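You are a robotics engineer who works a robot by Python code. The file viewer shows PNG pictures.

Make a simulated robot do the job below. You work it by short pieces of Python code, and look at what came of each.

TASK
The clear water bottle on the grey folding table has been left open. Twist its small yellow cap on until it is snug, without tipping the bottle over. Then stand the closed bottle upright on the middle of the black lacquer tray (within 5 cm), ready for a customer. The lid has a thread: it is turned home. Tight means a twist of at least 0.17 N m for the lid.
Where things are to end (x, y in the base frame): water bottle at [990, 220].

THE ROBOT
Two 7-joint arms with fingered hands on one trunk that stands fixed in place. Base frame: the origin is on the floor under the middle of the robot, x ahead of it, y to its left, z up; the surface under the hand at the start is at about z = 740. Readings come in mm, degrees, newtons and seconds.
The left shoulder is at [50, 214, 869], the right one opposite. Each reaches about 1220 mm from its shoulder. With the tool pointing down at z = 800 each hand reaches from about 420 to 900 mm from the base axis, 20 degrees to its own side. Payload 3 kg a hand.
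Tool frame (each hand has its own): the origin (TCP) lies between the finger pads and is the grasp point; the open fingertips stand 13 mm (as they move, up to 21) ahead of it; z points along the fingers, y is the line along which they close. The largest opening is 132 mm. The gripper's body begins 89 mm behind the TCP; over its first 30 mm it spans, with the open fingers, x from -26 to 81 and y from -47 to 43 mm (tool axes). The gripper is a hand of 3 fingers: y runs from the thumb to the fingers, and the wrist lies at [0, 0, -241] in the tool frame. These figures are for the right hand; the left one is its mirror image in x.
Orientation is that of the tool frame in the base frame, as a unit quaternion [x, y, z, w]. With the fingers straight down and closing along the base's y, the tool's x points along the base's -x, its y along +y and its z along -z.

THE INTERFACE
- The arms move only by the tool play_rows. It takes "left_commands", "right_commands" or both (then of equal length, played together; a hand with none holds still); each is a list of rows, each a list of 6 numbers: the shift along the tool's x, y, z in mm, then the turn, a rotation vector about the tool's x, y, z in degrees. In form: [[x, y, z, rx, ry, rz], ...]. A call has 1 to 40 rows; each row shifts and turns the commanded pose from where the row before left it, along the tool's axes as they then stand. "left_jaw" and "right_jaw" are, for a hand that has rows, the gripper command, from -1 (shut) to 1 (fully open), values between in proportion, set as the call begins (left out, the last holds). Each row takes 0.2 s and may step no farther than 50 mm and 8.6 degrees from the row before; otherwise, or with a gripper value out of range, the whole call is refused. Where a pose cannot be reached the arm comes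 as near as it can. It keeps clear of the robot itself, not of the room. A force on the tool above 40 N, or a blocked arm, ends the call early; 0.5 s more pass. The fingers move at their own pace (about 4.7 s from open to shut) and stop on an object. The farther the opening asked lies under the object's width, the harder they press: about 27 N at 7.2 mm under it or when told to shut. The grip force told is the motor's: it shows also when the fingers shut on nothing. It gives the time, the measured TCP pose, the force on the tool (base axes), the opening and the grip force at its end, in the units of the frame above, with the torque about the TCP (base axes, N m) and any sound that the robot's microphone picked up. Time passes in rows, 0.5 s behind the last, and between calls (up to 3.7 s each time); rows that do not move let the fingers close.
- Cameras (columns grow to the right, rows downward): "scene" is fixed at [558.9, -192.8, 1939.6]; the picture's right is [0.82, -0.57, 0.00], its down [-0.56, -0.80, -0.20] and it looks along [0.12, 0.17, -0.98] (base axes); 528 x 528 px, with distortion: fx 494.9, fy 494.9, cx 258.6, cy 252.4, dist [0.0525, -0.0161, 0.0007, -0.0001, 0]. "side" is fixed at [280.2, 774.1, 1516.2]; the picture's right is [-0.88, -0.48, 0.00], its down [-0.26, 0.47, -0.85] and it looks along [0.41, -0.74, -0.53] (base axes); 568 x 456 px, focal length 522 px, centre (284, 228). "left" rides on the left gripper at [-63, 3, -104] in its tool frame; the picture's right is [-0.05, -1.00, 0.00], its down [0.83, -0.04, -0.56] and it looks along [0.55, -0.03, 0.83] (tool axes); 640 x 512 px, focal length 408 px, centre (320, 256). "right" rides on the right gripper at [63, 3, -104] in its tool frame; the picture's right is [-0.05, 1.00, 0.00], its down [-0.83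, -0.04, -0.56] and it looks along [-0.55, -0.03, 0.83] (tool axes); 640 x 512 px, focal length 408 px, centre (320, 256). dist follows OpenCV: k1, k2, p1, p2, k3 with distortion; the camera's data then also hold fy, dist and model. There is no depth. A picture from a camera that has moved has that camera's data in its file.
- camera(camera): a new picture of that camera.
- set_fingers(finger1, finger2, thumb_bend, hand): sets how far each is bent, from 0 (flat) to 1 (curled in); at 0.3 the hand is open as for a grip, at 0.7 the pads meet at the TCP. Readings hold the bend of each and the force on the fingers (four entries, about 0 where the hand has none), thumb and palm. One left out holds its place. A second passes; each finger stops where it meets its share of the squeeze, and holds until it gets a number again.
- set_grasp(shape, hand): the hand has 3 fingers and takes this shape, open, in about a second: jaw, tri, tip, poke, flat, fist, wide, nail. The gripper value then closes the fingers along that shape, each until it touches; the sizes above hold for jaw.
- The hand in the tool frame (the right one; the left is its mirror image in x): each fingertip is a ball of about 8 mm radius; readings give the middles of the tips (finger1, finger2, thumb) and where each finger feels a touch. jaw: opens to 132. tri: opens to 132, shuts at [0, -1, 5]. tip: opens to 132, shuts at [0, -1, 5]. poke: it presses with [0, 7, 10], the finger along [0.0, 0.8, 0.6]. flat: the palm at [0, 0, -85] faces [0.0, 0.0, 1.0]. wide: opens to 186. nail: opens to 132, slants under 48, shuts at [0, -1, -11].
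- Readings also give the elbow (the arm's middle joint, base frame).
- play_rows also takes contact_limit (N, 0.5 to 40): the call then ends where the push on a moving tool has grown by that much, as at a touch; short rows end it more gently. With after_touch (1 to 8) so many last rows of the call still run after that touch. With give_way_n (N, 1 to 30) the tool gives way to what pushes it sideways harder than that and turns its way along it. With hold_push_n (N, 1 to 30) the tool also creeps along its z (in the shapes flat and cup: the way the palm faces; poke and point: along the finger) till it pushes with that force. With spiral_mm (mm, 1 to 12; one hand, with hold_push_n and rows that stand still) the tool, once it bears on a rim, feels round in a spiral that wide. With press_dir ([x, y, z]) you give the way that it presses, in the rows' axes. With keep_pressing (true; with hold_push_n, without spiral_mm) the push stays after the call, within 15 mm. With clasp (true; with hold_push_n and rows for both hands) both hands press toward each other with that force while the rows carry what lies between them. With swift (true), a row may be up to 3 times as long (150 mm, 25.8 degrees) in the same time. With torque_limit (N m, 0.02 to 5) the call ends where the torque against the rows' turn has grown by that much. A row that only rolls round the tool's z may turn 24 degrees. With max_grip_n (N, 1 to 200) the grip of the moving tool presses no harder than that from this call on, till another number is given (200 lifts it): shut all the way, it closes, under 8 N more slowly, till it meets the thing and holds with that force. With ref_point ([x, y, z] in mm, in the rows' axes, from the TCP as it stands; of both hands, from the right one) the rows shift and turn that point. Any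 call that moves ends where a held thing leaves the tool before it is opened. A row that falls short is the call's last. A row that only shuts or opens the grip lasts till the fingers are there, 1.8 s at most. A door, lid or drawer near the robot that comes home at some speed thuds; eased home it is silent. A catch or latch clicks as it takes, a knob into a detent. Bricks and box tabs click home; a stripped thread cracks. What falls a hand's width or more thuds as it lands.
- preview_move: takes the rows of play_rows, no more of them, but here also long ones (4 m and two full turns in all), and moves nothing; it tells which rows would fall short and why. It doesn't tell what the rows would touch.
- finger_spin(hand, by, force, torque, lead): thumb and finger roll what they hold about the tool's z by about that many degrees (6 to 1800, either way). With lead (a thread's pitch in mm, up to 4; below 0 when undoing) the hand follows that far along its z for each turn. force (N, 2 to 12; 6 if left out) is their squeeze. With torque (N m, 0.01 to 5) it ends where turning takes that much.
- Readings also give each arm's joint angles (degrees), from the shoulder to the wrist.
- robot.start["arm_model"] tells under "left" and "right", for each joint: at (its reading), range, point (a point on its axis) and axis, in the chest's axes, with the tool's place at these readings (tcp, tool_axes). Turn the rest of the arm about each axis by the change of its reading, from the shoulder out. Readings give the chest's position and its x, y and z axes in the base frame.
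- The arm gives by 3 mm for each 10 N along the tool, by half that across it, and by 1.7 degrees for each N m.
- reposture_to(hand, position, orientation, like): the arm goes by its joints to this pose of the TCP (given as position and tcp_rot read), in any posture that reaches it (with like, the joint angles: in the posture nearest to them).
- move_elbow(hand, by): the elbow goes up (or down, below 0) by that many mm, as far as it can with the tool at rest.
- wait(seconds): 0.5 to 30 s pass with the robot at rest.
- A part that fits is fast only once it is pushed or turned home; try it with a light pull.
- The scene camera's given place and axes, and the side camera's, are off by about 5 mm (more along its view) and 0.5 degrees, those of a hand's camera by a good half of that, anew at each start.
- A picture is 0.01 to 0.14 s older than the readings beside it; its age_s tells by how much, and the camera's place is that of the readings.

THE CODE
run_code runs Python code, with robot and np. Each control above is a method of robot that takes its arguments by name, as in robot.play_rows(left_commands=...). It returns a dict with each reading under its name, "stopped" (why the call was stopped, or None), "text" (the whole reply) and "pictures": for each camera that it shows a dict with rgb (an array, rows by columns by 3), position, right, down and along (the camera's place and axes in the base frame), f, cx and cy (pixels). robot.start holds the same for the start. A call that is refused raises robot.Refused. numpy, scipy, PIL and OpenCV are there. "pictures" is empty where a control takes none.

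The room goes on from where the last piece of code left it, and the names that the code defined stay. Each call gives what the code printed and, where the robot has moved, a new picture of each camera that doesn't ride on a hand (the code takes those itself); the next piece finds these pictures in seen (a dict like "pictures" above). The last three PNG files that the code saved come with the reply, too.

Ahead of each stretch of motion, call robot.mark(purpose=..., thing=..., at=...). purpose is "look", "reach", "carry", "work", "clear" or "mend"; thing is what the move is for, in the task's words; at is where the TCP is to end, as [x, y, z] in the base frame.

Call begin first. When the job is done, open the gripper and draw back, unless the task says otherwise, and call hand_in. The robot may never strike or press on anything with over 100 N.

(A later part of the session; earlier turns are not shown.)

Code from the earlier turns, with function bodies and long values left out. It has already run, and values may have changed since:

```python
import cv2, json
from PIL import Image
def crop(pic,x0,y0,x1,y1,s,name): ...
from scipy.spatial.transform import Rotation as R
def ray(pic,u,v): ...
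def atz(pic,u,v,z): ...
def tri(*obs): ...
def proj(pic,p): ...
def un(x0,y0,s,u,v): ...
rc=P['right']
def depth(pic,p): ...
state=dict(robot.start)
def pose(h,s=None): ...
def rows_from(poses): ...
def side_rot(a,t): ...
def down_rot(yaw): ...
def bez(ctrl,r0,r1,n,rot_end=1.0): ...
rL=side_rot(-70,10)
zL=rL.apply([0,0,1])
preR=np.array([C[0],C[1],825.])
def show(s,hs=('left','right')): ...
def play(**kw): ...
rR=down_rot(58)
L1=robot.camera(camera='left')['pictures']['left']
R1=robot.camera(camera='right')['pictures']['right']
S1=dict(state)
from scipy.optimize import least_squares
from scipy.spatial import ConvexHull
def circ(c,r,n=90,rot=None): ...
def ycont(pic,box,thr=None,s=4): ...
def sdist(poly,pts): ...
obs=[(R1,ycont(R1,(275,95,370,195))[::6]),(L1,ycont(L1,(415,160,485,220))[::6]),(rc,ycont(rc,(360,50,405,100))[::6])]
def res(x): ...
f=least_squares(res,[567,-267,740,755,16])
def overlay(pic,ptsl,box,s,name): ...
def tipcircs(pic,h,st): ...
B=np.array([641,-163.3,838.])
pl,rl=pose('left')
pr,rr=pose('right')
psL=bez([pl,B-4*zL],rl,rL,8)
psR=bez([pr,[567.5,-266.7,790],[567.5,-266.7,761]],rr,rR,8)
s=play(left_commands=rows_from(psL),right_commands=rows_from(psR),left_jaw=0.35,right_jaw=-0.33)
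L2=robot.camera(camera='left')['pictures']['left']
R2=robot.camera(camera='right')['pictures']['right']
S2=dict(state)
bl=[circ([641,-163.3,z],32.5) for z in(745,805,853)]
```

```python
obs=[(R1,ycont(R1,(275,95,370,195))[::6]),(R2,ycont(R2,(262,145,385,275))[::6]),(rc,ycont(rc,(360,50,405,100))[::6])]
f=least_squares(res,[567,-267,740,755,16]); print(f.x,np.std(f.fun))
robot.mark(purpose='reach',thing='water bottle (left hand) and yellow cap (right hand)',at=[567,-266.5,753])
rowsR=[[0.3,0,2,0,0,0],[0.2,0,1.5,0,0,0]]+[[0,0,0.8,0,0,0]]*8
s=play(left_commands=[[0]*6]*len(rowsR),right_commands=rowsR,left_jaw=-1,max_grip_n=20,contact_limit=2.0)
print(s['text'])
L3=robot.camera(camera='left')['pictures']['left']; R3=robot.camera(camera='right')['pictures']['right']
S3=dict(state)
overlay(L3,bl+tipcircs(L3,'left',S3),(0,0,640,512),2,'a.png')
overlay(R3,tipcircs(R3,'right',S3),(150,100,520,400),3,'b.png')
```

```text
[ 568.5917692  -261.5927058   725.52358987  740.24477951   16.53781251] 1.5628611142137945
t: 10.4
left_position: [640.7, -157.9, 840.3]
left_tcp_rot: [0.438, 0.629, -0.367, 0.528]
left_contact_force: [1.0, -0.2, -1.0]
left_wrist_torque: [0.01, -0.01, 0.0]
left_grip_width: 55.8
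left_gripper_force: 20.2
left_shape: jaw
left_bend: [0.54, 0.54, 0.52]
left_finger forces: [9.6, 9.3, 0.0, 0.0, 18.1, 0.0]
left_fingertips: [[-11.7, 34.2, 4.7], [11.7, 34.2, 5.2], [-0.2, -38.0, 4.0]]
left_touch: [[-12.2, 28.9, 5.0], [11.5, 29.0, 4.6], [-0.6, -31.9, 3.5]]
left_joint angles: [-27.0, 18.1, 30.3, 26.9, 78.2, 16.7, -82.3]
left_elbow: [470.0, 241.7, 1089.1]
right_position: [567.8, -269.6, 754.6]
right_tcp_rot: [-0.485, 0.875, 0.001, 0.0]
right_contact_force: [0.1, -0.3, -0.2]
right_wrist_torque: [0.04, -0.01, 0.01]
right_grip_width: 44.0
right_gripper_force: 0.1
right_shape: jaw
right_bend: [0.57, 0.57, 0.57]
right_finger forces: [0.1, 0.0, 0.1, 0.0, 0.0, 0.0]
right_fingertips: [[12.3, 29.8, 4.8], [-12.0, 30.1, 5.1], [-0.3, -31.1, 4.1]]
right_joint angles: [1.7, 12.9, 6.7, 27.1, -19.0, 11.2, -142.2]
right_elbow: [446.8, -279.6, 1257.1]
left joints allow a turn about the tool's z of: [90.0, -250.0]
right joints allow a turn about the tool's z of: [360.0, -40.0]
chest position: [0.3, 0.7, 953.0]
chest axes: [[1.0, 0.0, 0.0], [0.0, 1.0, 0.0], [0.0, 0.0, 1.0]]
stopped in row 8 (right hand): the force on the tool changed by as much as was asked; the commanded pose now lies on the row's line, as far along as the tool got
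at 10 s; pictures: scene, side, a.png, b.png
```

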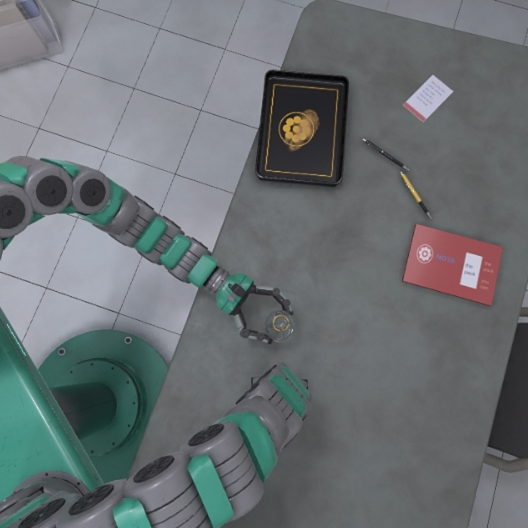

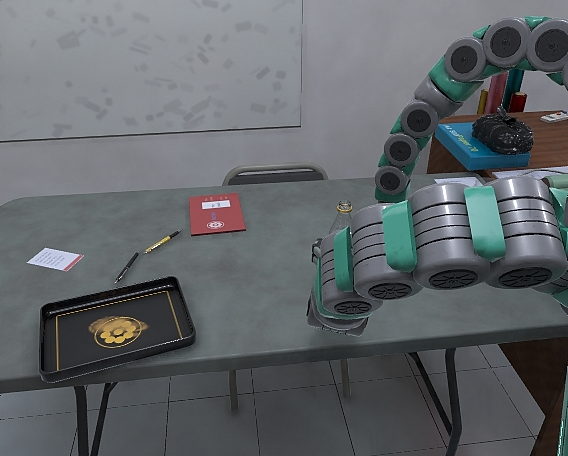

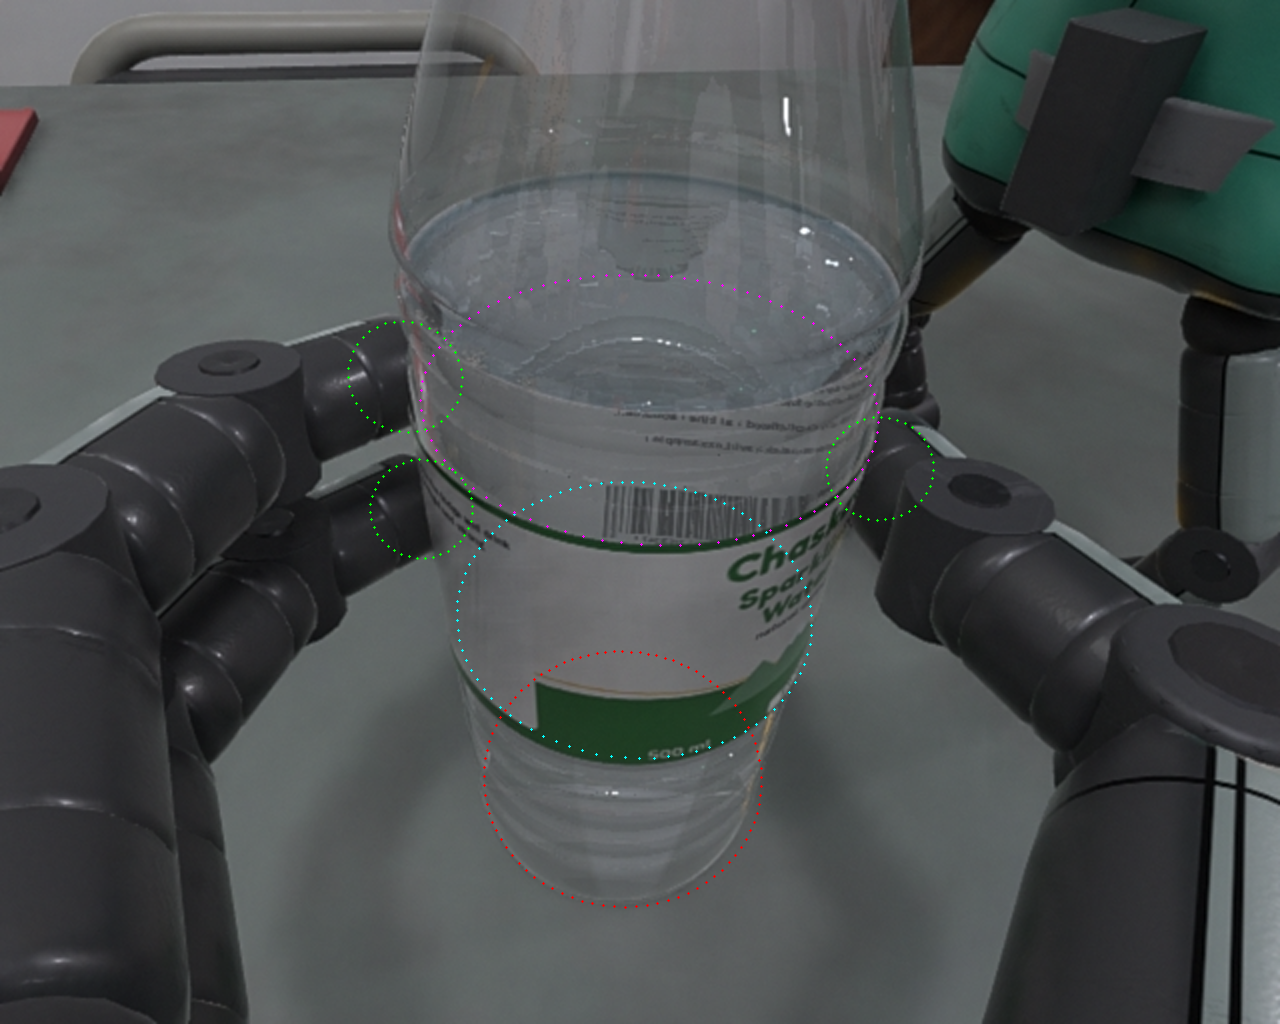

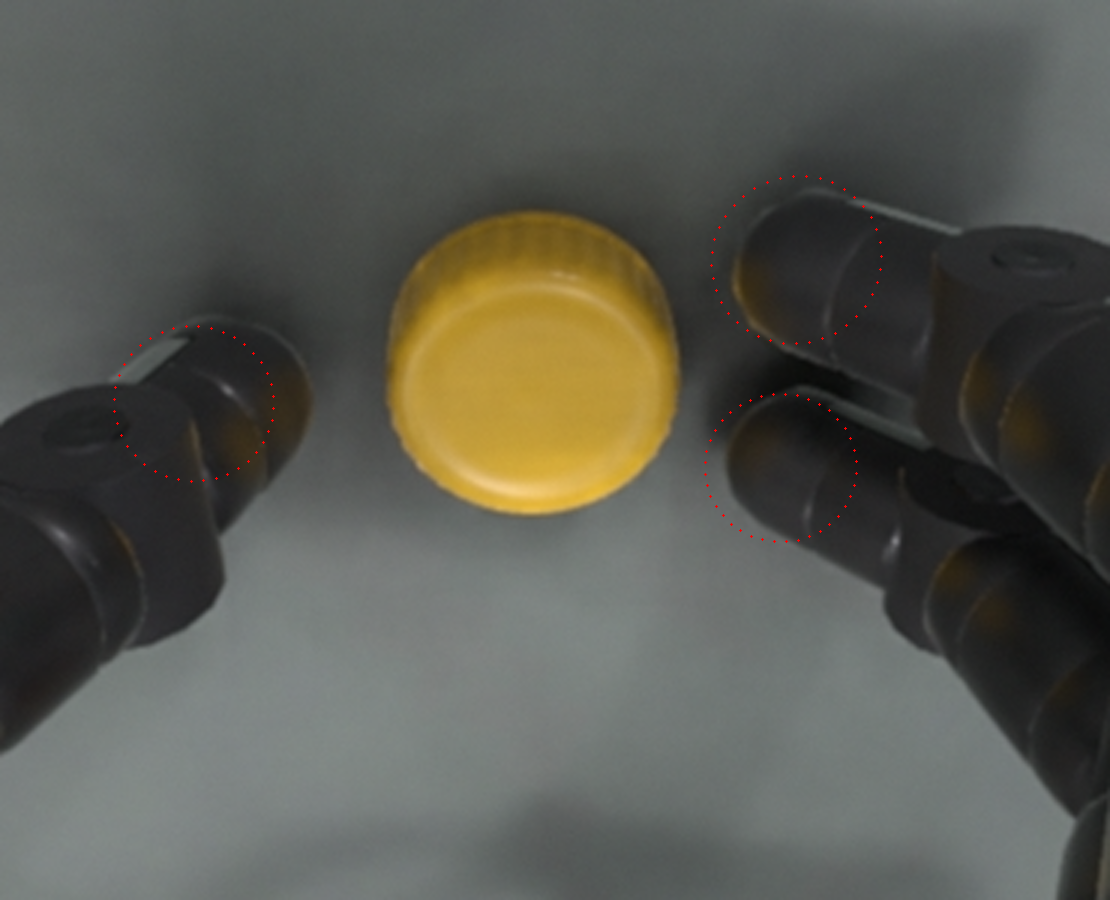

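```python
robot.mark(purpose='reach',thing='yellow cap',at=[567.5,-268,754.5])
s=play(right_commands=[[0]*6],right_jaw=-1,max_grip_n=20)
print(s['text'])
R4=robot.camera(camera='right')['pictures']['right']
S4=dict(state)
overlay(R4,tipcircs(R4,'right',S4),(150,100,520,400),3,'b.png')
for p,S in((rc,robot.start),(R1,S1),(R2,S2),(R3,S3),(R4,S4)):
    q,r=pose('right',S); print(r.inv().apply(p['position']-q),r.inv().apply(p['along']),r.inv().apply(p['right']),p['position'])
```

```text
t: 12.1
left_position: [640.7, -157.9, 840.3]
left_tcp_rot: [0.438, 0.628, -0.367, 0.527]
left_contact_force: [1.4, -0.3, -0.7]
left_mean force: [1.09, -0.45, -0.07]
left_wrist_torque: [0.0, -0.02, 0.01]
left_grip_width: 55.8
left_gripper_force: 20.3
left_shape: jaw
left_bend: [0.54, 0.54, 0.52]
left_finger forces: [9.6, 9.6, 0.1, 0.0, 18.3, 0.0]
left_fingertips: [[-11.7, 34.2, 4.7], [11.7, 34.2, 5.2], [-0.2, -38.0, 4.0]]
left_touch: [[-12.3, 29.4, 5.3], [11.9, 28.6, 5.1], [0.2, -31.9, 3.5]]
left_joint angles: [-27.0, 18.1, 30.2, 26.9, 78.2, 16.7, -82.3]
left_elbow: [470.0, 241.7, 1089.1]
right_position: [567.8, -269.6, 754.6]
right_tcp_rot: [-0.485, 0.875, 0.0, 0.0]
right_contact_force: [-0.6, -0.4, 0.3]
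right_mean force: [0.18, 0.15, 0.24]
right_wrist_torque: [0.01, 0.02, 0.03]
right_grip_width: 25.7
right_gripper_force: 20.2
right_shape: jaw
right_bend: [0.63, 0.63, 0.63]
right_finger forces: [9.7, 10.2, 0.1, 0.1, 18.0, 0.1]
right_fingertips: [[12.4, 20.0, 5.4], [-12.2, 19.7, 5.1], [0.3, -18.8, 2.7]]
right_touch: [[7.8, 15.5, 4.4], [-8.5, 15.2, 4.4], [-0.4, -12.6, 3.4]]
right_joint angles: [1.8, 12.9, 6.7, 27.1, -19.0, 11.2, -142.2]
right_elbow: [446.8, -279.6, 1257.1]
right joints allow a turn about the tool's z of: [360.0, -40.0]
chest position: [0.3, 0.7, 953.0]
chest axes: [[1.0, 0.0, 0.0], [0.0, 1.0, 0.0], [0.0, 0.0, 1.0]]
[  62.21399576    4.34496621 -104.3       ] [-0.55520613 -0.02863507  0.8312    ] [-5.19432228e-02  9.98637327e-01 -3.00000000e-04] [ 476.  -317.6 1220.2]
[  61.26136444    3.14497244 -104.24415751] [-0.55460665 -0.02958697  0.83159097] [-0.05132384  0.99872032  0.001277  ] [ 532.2 -315.8  929.3]
[  63.62346993    3.49700905 -104.48557318] [-0.55511096 -0.02744436  0.83130444] [-5.01837939e-02  9.98664411e-01 -5.19867193e-04] [ 530.6 -318.4  865. ]
[  62.38481262    4.88307001 -105.05213363] [-0.55273295 -0.02828488  0.8328879 ] [-5.05781658e-02  9.98791536e-01  3.95418899e-04] [ 530.7 -320.1  859.6]
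[  62.48660139    4.69943048 -104.9       ] [-0.55361411 -0.02713639  0.8323    ] [-0.05071548  0.99875885 -0.0012    ] [ 530.7 -320.1  859.5]
at 12 s; pictures: scene, side, b.png
```

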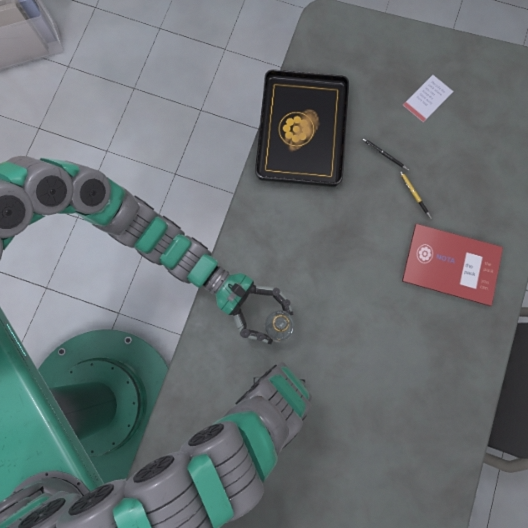

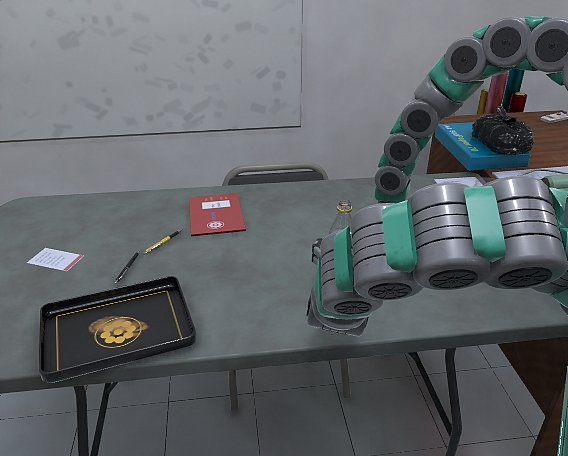

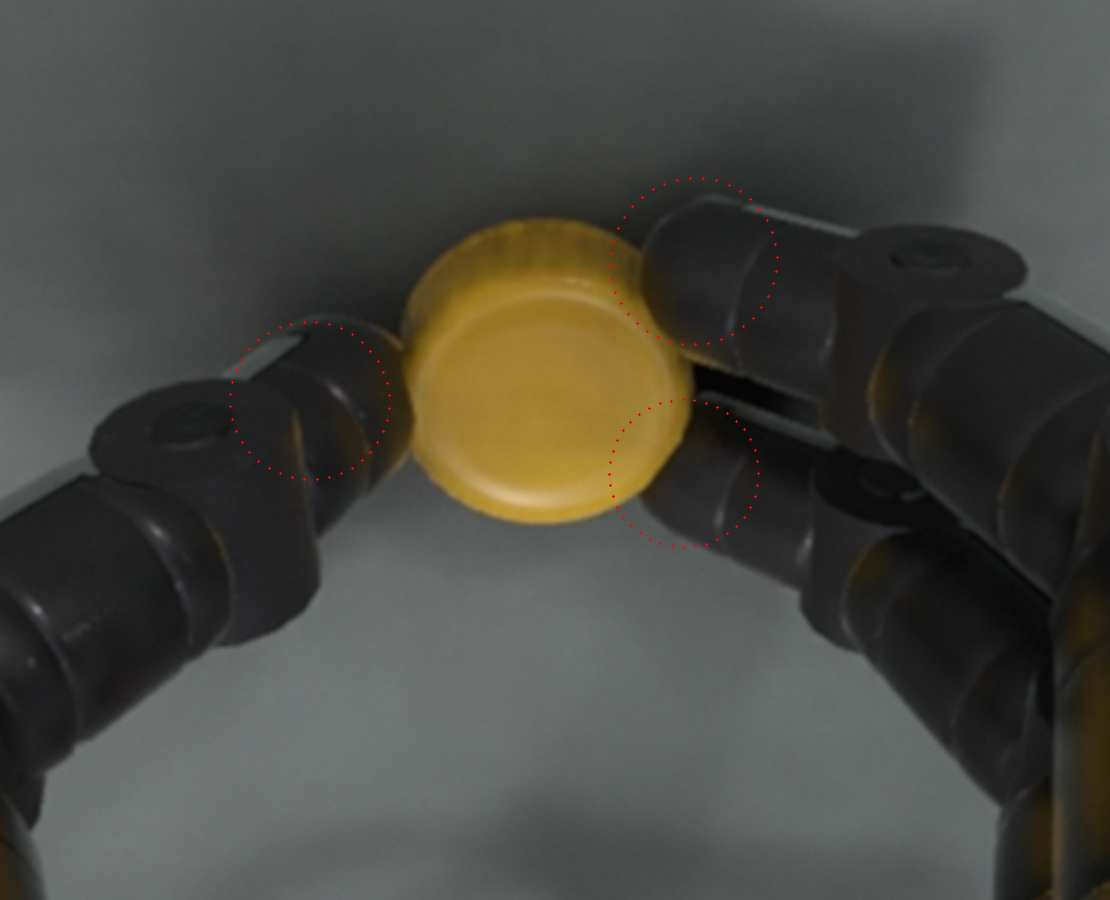

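```python
pr,rr=pose('right')
rR=down_rot(72)
psR=bez([pr,pr+[0,0,205],[580,-250,1040],[636,-178,1000]],rr,rR,18)
print(np.abs(rows_from(psR)).max(0))
print([(round(float(np.hypot(*(p[:2]-B[:2])))),round(float(p[2]))) for p,_ in psR])
pv=robot.preview_move(right_commands=rows_from(psR))['text'];print(pv)
assert 'every row' in pv
robot.mark(purpose='carry',thing='yellow cap',at=[641,-163,966])
s=play(right_commands=rows_from(psR))
print(s['text'])
R5=robot.camera(camera='right')['pictures']['right']
S5=dict(state)
overlay(R5,[circ([641,-163.3,956],13),circ([641,-163.3,942],16.5)],(150,50,520,400),3,'b.png')
```

```text
[1.15776371e+01 3.49541417e+00 2.84196279e+01 3.14607162e-17
 2.56189162e-16 1.02758497e+00]
[(129, 755), (129, 770), (129, 791), (128, 816), (127, 843), (125, 872), (122, 900), (118, 926), (113, 949), (106, 969), (98, 985), (88, 997), (77, 1005), (66, 1009), (54, 1010), (42, 1009), (31, 1006), (22, 1003), (16, 1000)]
every row is in reach
right fingertips at the last pose, as now bent (base frame): [[613.0, -182.0, 995.0], [620.0, -159.0, 995.0], [654.0, -182.0, 997.0]]
t: 16.2
left_position: [640.7, -157.9, 840.3]
left_tcp_rot: [0.438, 0.628, -0.367, 0.527]
left_contact_force: [0.6, -0.9, 0.0]
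left_wrist_torque: [0.02, 0.01, -0.01]
left_grip_width: 55.8
left_gripper_force: 20.3
left_shape: jaw
left_bend: [0.54, 0.54, 0.52]
left_finger forces: [9.6, 9.6, 0.1, 0.0, 18.4, 0.0]
left_fingertips: [[-11.7, 34.2, 4.7], [11.7, 34.2, 5.2], [-0.2, -38.0, 4.0]]
left_touch: [[-11.6, 29.4, 4.6], [11.9, 28.9, 5.0], [0.1, -32.0, 4.6]]
left_joint angles: [-27.0, 18.1, 30.3, 26.9, 78.2, 16.7, -82.3]
left_elbow: [470.0, 241.7, 1089.1]
right_position: [636.1, -175.3, 1000.4]
right_tcp_rot: [-0.587, 0.81, 0.001, 0.0]
right_contact_force: [-0.3, 0.3, 0.2]
right_wrist_torque: [-0.03, -0.03, -0.07]
right_grip_width: 25.7
right_gripper_force: 20.0
right_shape: jaw
right_bend: [0.63, 0.63, 0.63]
right_finger forces: [9.9, 10.6, 0.1, 0.0, 18.2, 0.0]
right_fingertips: [[12.4, 20.0, 5.4], [-12.2, 19.7, 5.1], [0.3, -18.8, 2.7]]
right_touch: [[7.8, 16.1, 4.0], [-9.0, 15.7, 4.4], [-0.1, -12.4, 2.6]]
right_joint angles: [-15.8, 9.9, 9.5, 17.4, -16.8, 26.6, -152.6]
right_elbow: [404.7, -212.2, 1379.0]
right joints allow a turn about the tool's z of: [340.0, -20.0]
chest position: [0.3, 0.7, 953.0]
chest axes: [[1.0, 0.0, 0.0], [0.0, 1.0, 0.0], [0.0, 0.0, 1.0]]
at 16 s; pictures: scene, side, b.png
```

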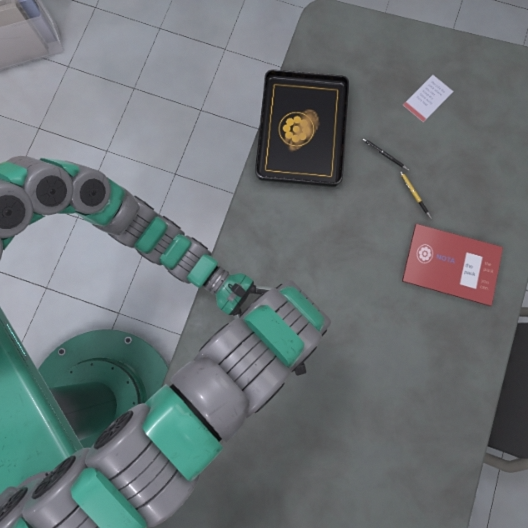

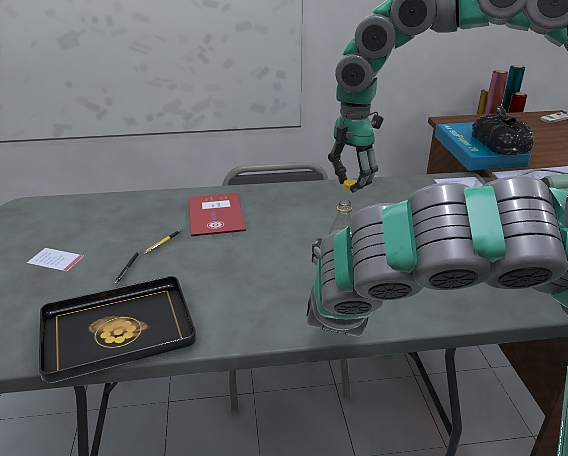

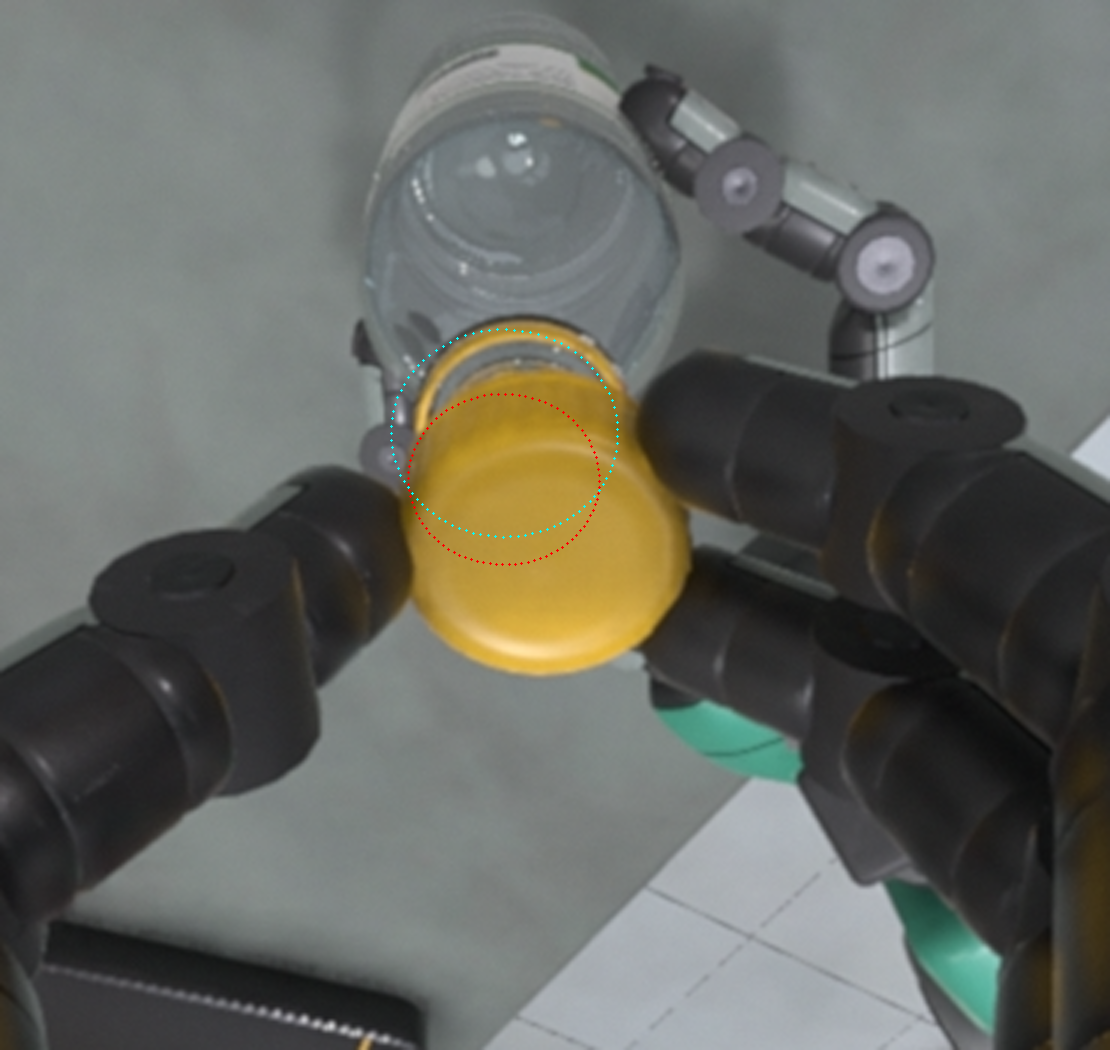

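```python
sd5=seen['side']
crop(R5,265,130,395,240,8,'a.png')
crop(sd5,325,170,370,220,20,'b.png')
# cap model from R3 (free on the table) and R2, R1 with the table at 741.3
for p,box in((R1,(275,95,370,195)),(R2,(262,145,385,275)),(R3,(262,155,388,285))):
    c=ycont(p,box)[::6]
    def r1(x):
        pts=np.vstack([circ([x[0],x[1],741.3],x[3]+.3),circ([x[0],x[1],x[2]-1.5],x[3]),circ([x[0],x[1],x[2]],x[3]-1.5)])
        return sdist(proj(p,pts),c)
    g=least_squares(r1,[567,-267,755,16]); print(g.x,np.std(g.fun))
```

```text
[ 566.75115887 -264.95641224  753.03902572   15.27927014] 0.19304535497202924
[ 564.12915261 -267.77336609  754.21618068   14.68132634] 0.23208969286336398
[ 564.33359932 -267.76148019  754.06915202   14.77877253] 0.315770122410654
at 16 s; pictures: a.png, b.png
```

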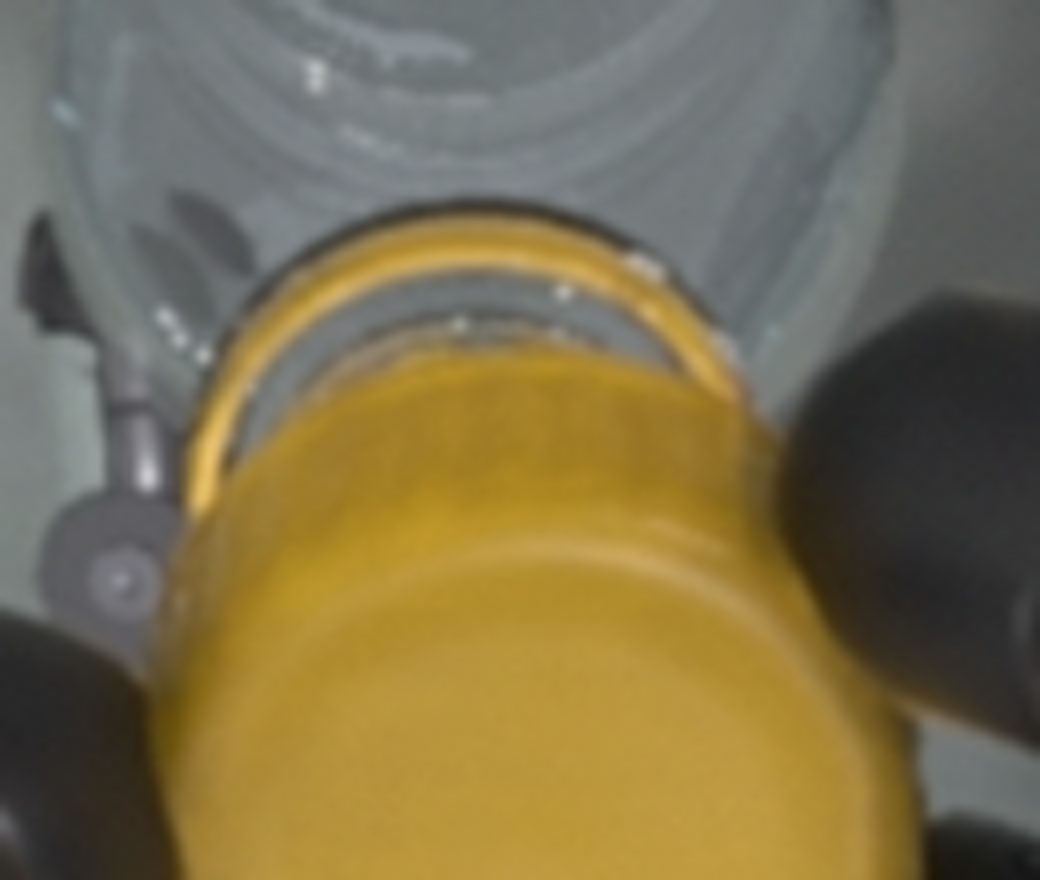

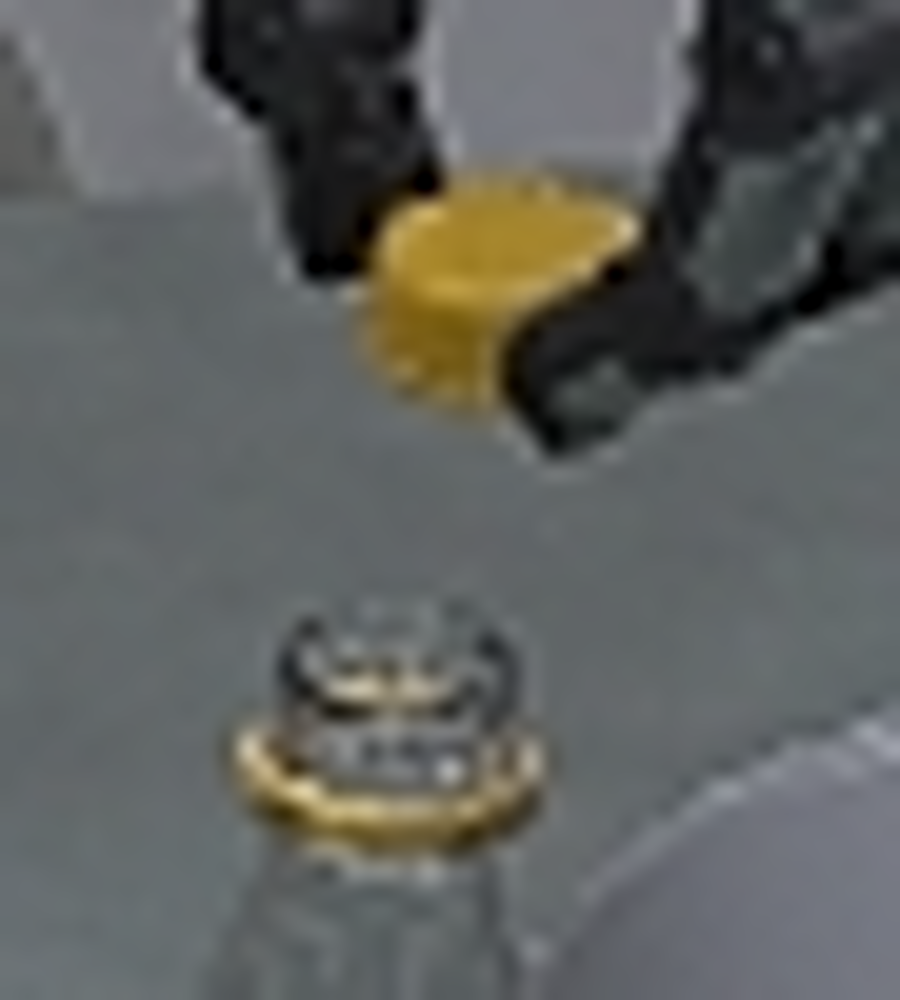

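```python
from scipy.ndimage import map_coordinates
def toolcam(x):
    al=np.array([-0.554,-0.028,0.832]);al/=np.linalg.norm(al); ri=np.array([-0.051,0.9987,0]);ri-=al*(ri@al);ri/=np.linalg.norm(ri); dn=np.cross(al,ri)
    d=R.from_rotvec(x[3:6],degrees=True)
    return dict(position=np.array([62.6,3.6,-104.4])+x[:3],right=d.apply(ri),down=d.apply(dn),along=d.apply(al),f=407.8,cx=320.,cy=256.)
def edge(img,c,angs,r0,r1):
    out=[]
    for a in np.radians(angs):
        rs=np.arange(r0,r1,0.25); v=map_coordinates(img,[c[1]+rs*np.sin(a),c[0]+rs*np.cos(a)],order=3)
        k=np.argmax(np.gradient(v)); out.append([c[0]+rs[k]*np.cos(a),c[1]+rs[k]*np.sin(a)])
    return np.array(out)
tipobs=[]
for p,S in((rc,robot.start),(R1,S1),(R2,S2)):
    g=cv2.GaussianBlur(p['rgb'][...,2].astype(np.float32),(0,0),0.8)
    for i,t in enumerate(S['right_fingertips']):
        c=proj(toolcam(np.zeros(6)),t)[0]+[3,0]
        if p is rc: angs=np.arange(-90,10,12) if i==2 else np.arange(175,250,10)
        else: angs=np.arange(-80,20,12) if i==2 else np.arange(135,230,12)
        tipobs.append((np.array(t),i==2,edge(g,c,angs,14,48)))
cap3=ycont(R3,(262,155,388,285))[::10]
capobs=[(S1,ycont(R1,(275,95,370,195))[::10]),(S2,ycont(R2,(262,145,385,275))[::10]),(S3,cap3)]
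def capmodel(c,r,h,rot=None):
    q=np.vstack([circ([0,0,h],r+.3),circ([0,0,1.5],r),circ([0,0,0],r-1.5)])
    return np.array(c)+(q if rot is None else rot.apply(q))
c4=ycont(R4,(270,160,392,285)); cc=c4.mean(0); an=np.degrees(np.arctan2(*(c4-cc).T[::-1]))
c4=c4[((an>-155)&(an<-60))|((an>5)&(an<145))][::8]
def res2(x):
    cam=toolcam(x); out=[x[:3]/3.5,x[3:6]/0.3]
    for t,th,e in tipobs:
        d=t-cam['position']; r=x[6+th]
        out.append(sdist(proj(cam,circ(t,r,60,R.align_vectors([d],[[0,0,1]])[0])),e)/3)
    out.append(sdist(proj(cam,capmodel(x[8:11],x[11],x[12])),c4)/2)
    out.append([(x[8]-0)/.5,(x[9]-2.6)/.5,(x[10]+x[12]-13.8)/1.2])
    return np.concatenate(out)
f=least_squares(res2,[0,0,0,0,0,0,7.5,9,0,2.5,0,15.5,13],loss='soft_l1'); X=f.x; print(np.round(X,2),np.std(f.fun))
cam=toolcam(X)
# ring outer edge (near side) in R5
im=R5['rgb'].astype(np.float32); yel=-(im[...,0]-im[...,2])
e=edge(cv2.GaussianBlur(yel,(0,0),0.5),(324,190),np.arange(-175,-30,6),28,42)
p5,r5=pose('right',S5)
capS=np.array(un(325,170,20,505,241)); ringS=np.array(un(325,170,20,390,762))
off=capS-proj(sd5,p5+r5.apply(X[8:11]))[0]; print('side off',off)
def res3(y):
    pts=np.vstack([circ(y[:3]+[0,0,1.2],y[3]),circ(y[:3]-[0,0,1.2],y[3])])
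    return np.r_[sdist(proj(cam,pts),e),(proj(sd5,p5+r5.apply(y[:3]))[0]+off-ringS)/0.35]
g=least_squares(res3,np.array([-12,0,57,16.])); print('ring in tool',g.x,np.round(g.fun,2)); Y=g.x
print('ring base',p5+r5.apply(Y[:3]))
cam['rgb']=R5['rgb']
overlay(cam,[capmodel(X[8:11],X[11],X[12]),circ(Y[:3],Y[3]),circ([Y[0],Y[1],1000.4-853],32.5),circ([Y[0],Y[1],1000.4-805],32.5)],(240,40,420,290),4,'a.png')
sdo=dict(sd5);sdo['cx']+=off[0];sdo['cy']+=off[1]
overlay(sdo,[p5+r5.apply(capmodel(X[8:11],X[11],X[12])),p5+r5.apply(circ(Y[:3],Y[3])),p5+r5.apply(circ(Y[:3]-[0,0,13],13))],(325,170,370,220),20,'b.png')
```

```text
[ 2.570e+00 -1.390e+00 -4.850e+00 -3.000e-02 -1.000e-02 -1.000e-02
  7.410e+00  8.500e+00 -4.200e-01  2.750e+00  5.700e-01  1.610e+01
  1.143e+01] 0.4278130298612916
side off [-1.3747116  -1.25167673]
ring in tool [-13.04782217   0.24571584  60.58307902  15.76322584] [ 1.07  0.89  0.17  0.04 -0.07 -0.14 -0.69 -0.73 -0.8  -0.6   0.05  0.18
  0.27  0.05  0.32  0.28  0.19  0.57  0.4   0.22 -0.49 -0.47 -0.19 -0.15
 -0.33 -2.09 -0.76]
ring base [ 639.85751105 -162.72603609  939.83274775]
at 16 s; pictures: a.png, b.png
```

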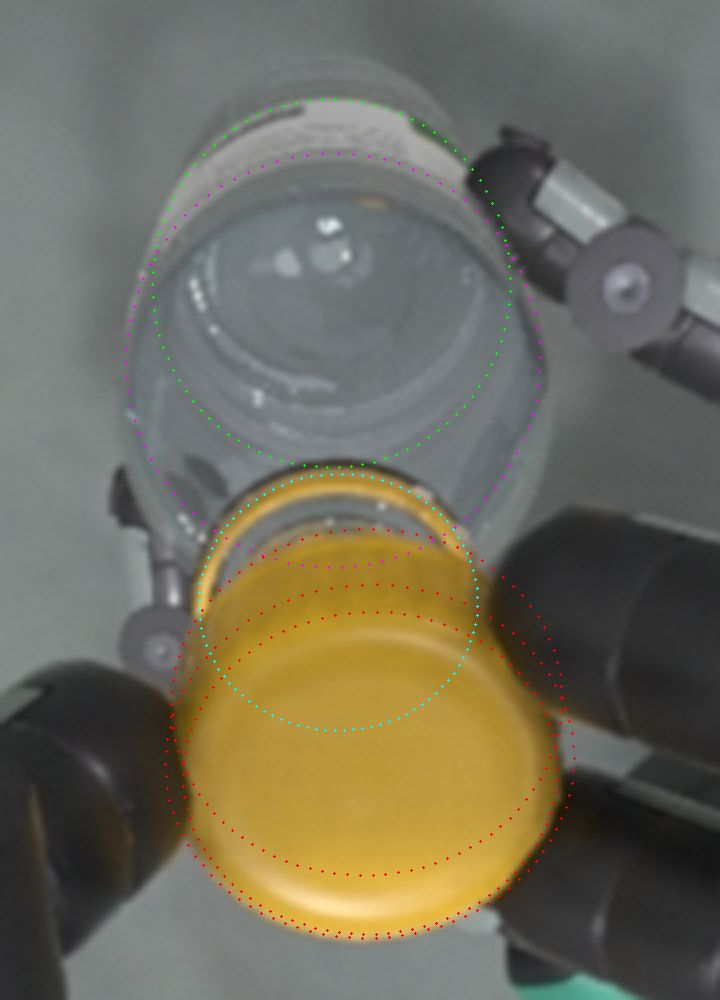

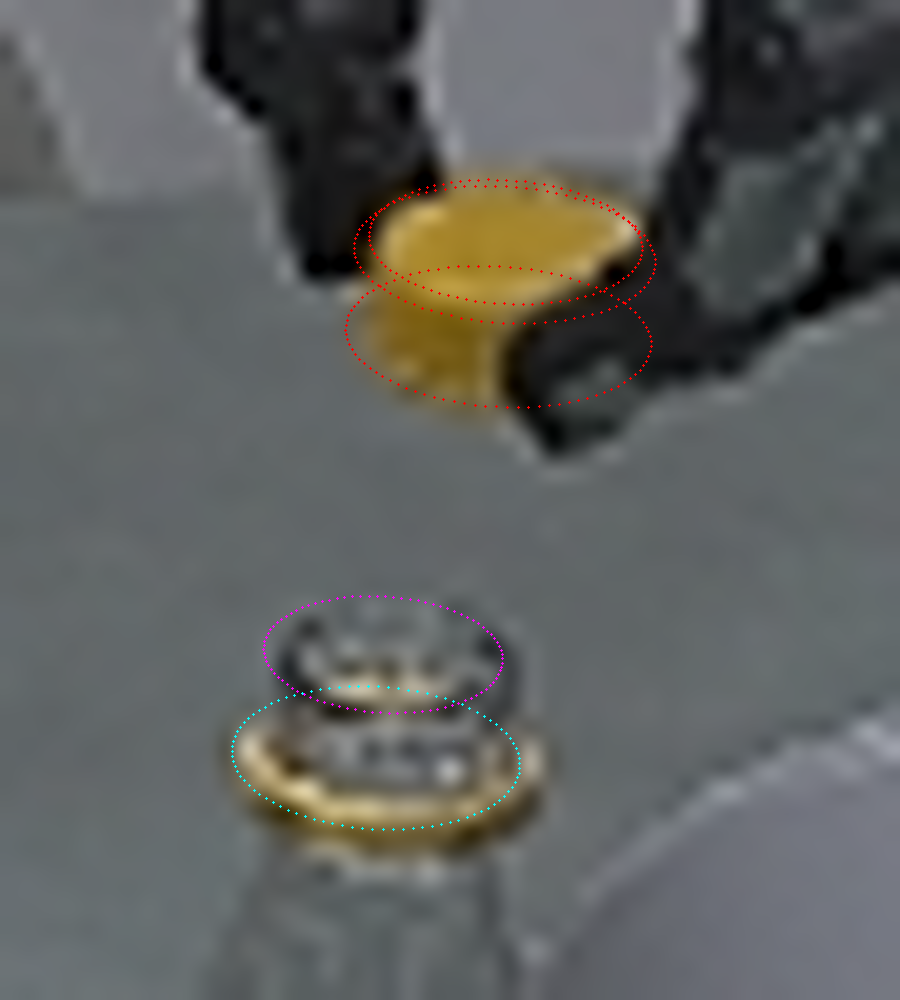

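```python
robot.mark(purpose='carry',thing='yellow cap',at=[642,-163.5,962])
s=play(right_commands=[[-3.5,-0.5,3,0,0,0],[-4.5,-0.7,6,0,0,0],[-3.2,-0.5,8,0,0,0],[-1.2,-0.2,7,0,0,0],[0,0,4,0,0,0],[0,0,2,0,0,0]])
show(s,('right',))
R6=robot.camera(camera='right')['pictures']['right']; sd6=robot.camera(camera='side')['pictures']['side']
S6=dict(state); p6,r6=pose('right')
print('moved (tool)',r5.inv().apply(p6-p5),r5.inv().apply(R6['position']-R5['position']))
cam['rgb']=R6['rgb']
overlay(cam,[circ([-0.4,2.3,30.6],15.8),circ([-0.4,2.3,970.4-853],32.5),circ([-0.4,2.3,970.4-805],32.5)],(240,20,420,290),4,'a.png')
crop(sd6,325,175,370,225,20,'b.png')
```

```text
t 17.7 stopped None
  right position [642.9, -165.6, 970.0]
  right tcp_rot [-0.587, 0.81, 0.0, 0.002]
  right contact_force [0.1, -0.2, 0.1]
  right wrist_torque [0.0, -0.03, -0.06]
  right grip_width 24.9
  right gripper_force 19.9
  right finger forces [9.9, 10.3, 0.0, 0.0, 17.9, 0.0]
  right fingertips [[12.0, 19.1, 3.6], [-12.2, 18.6, 4.9], [0.8, -20.2, 2.9]]
  right joint angles [-16.1, 10.5, 9.5, 18.0, -16.6, 25.1, -151.6]
moved (tool) [-11.29927549  -3.49145972  30.40766486] [-12.53128584  -3.71935004  30.50874154]
at 18 s; pictures: scene, side, a.png, b.png
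```

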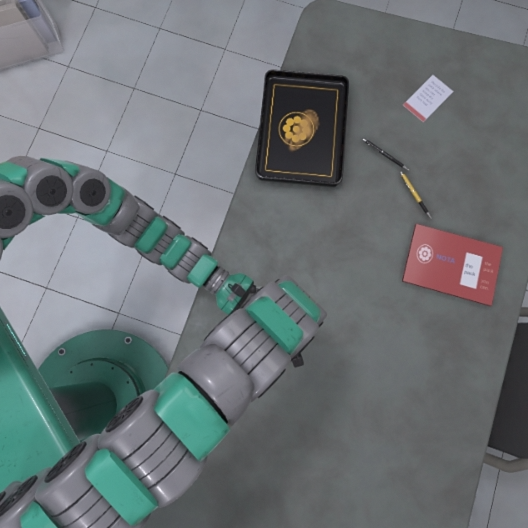

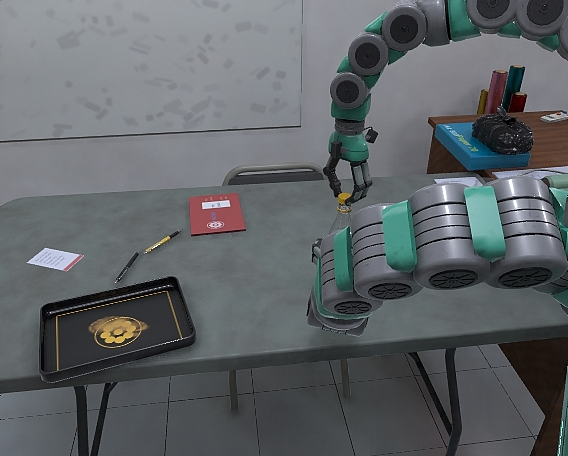

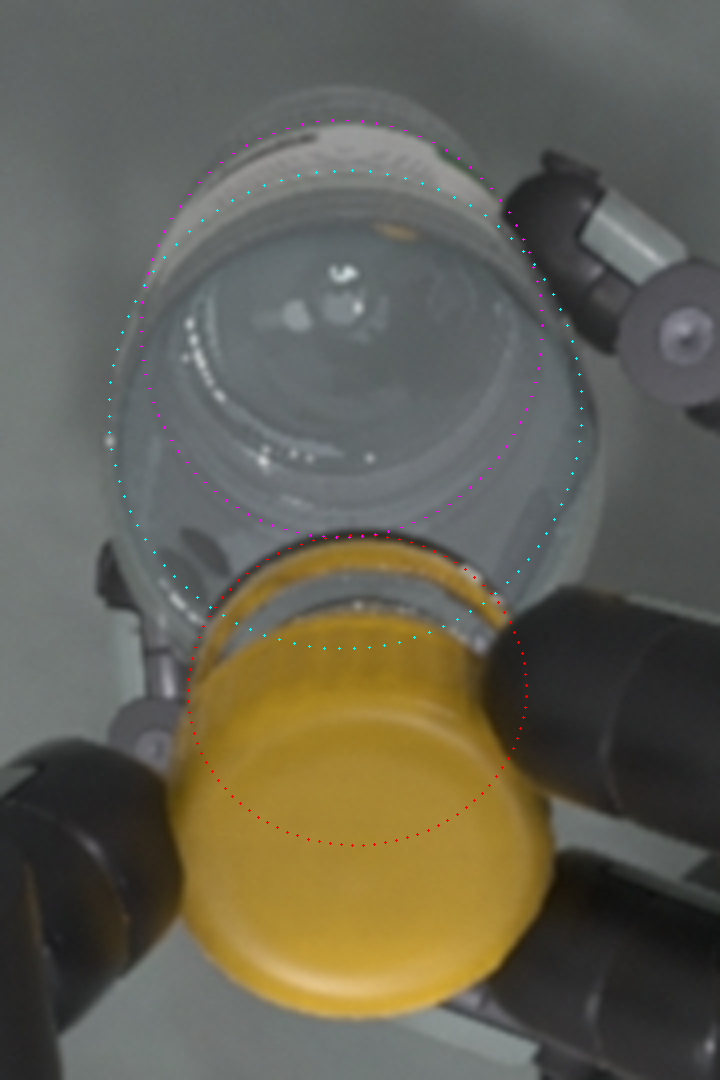

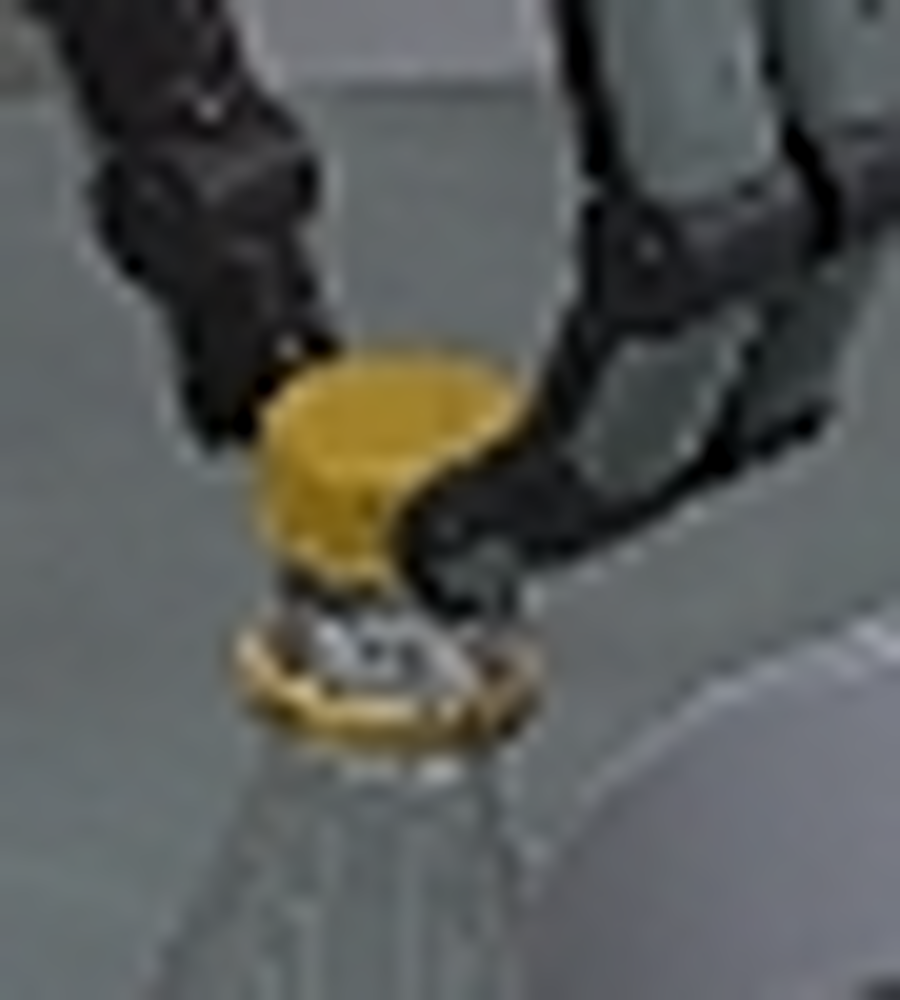

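```python
ims=[]
for p in (R3,R4,R5,R6):
    im=cv2.resize(p['rgb'][150:290,262:402],None,fx=5,fy=5,interpolation=cv2.INTER_CUBIC).copy()
    for k in range(0,700,50): im[k,::4]=255; im[::4,k]=255
    ims.append(im)
Image.fromarray(np.vstack([np.hstack(ims[:2]),np.hstack(ims[2:])])).save('a.png')
print(S6.get('right_touch'))
```

```text
[[8.1, 14.9, 3.8], [-8.7, 14.7, 3.7], [-1.0, -14.3, 3.2]]
at 18 s; pictures: a.png
```

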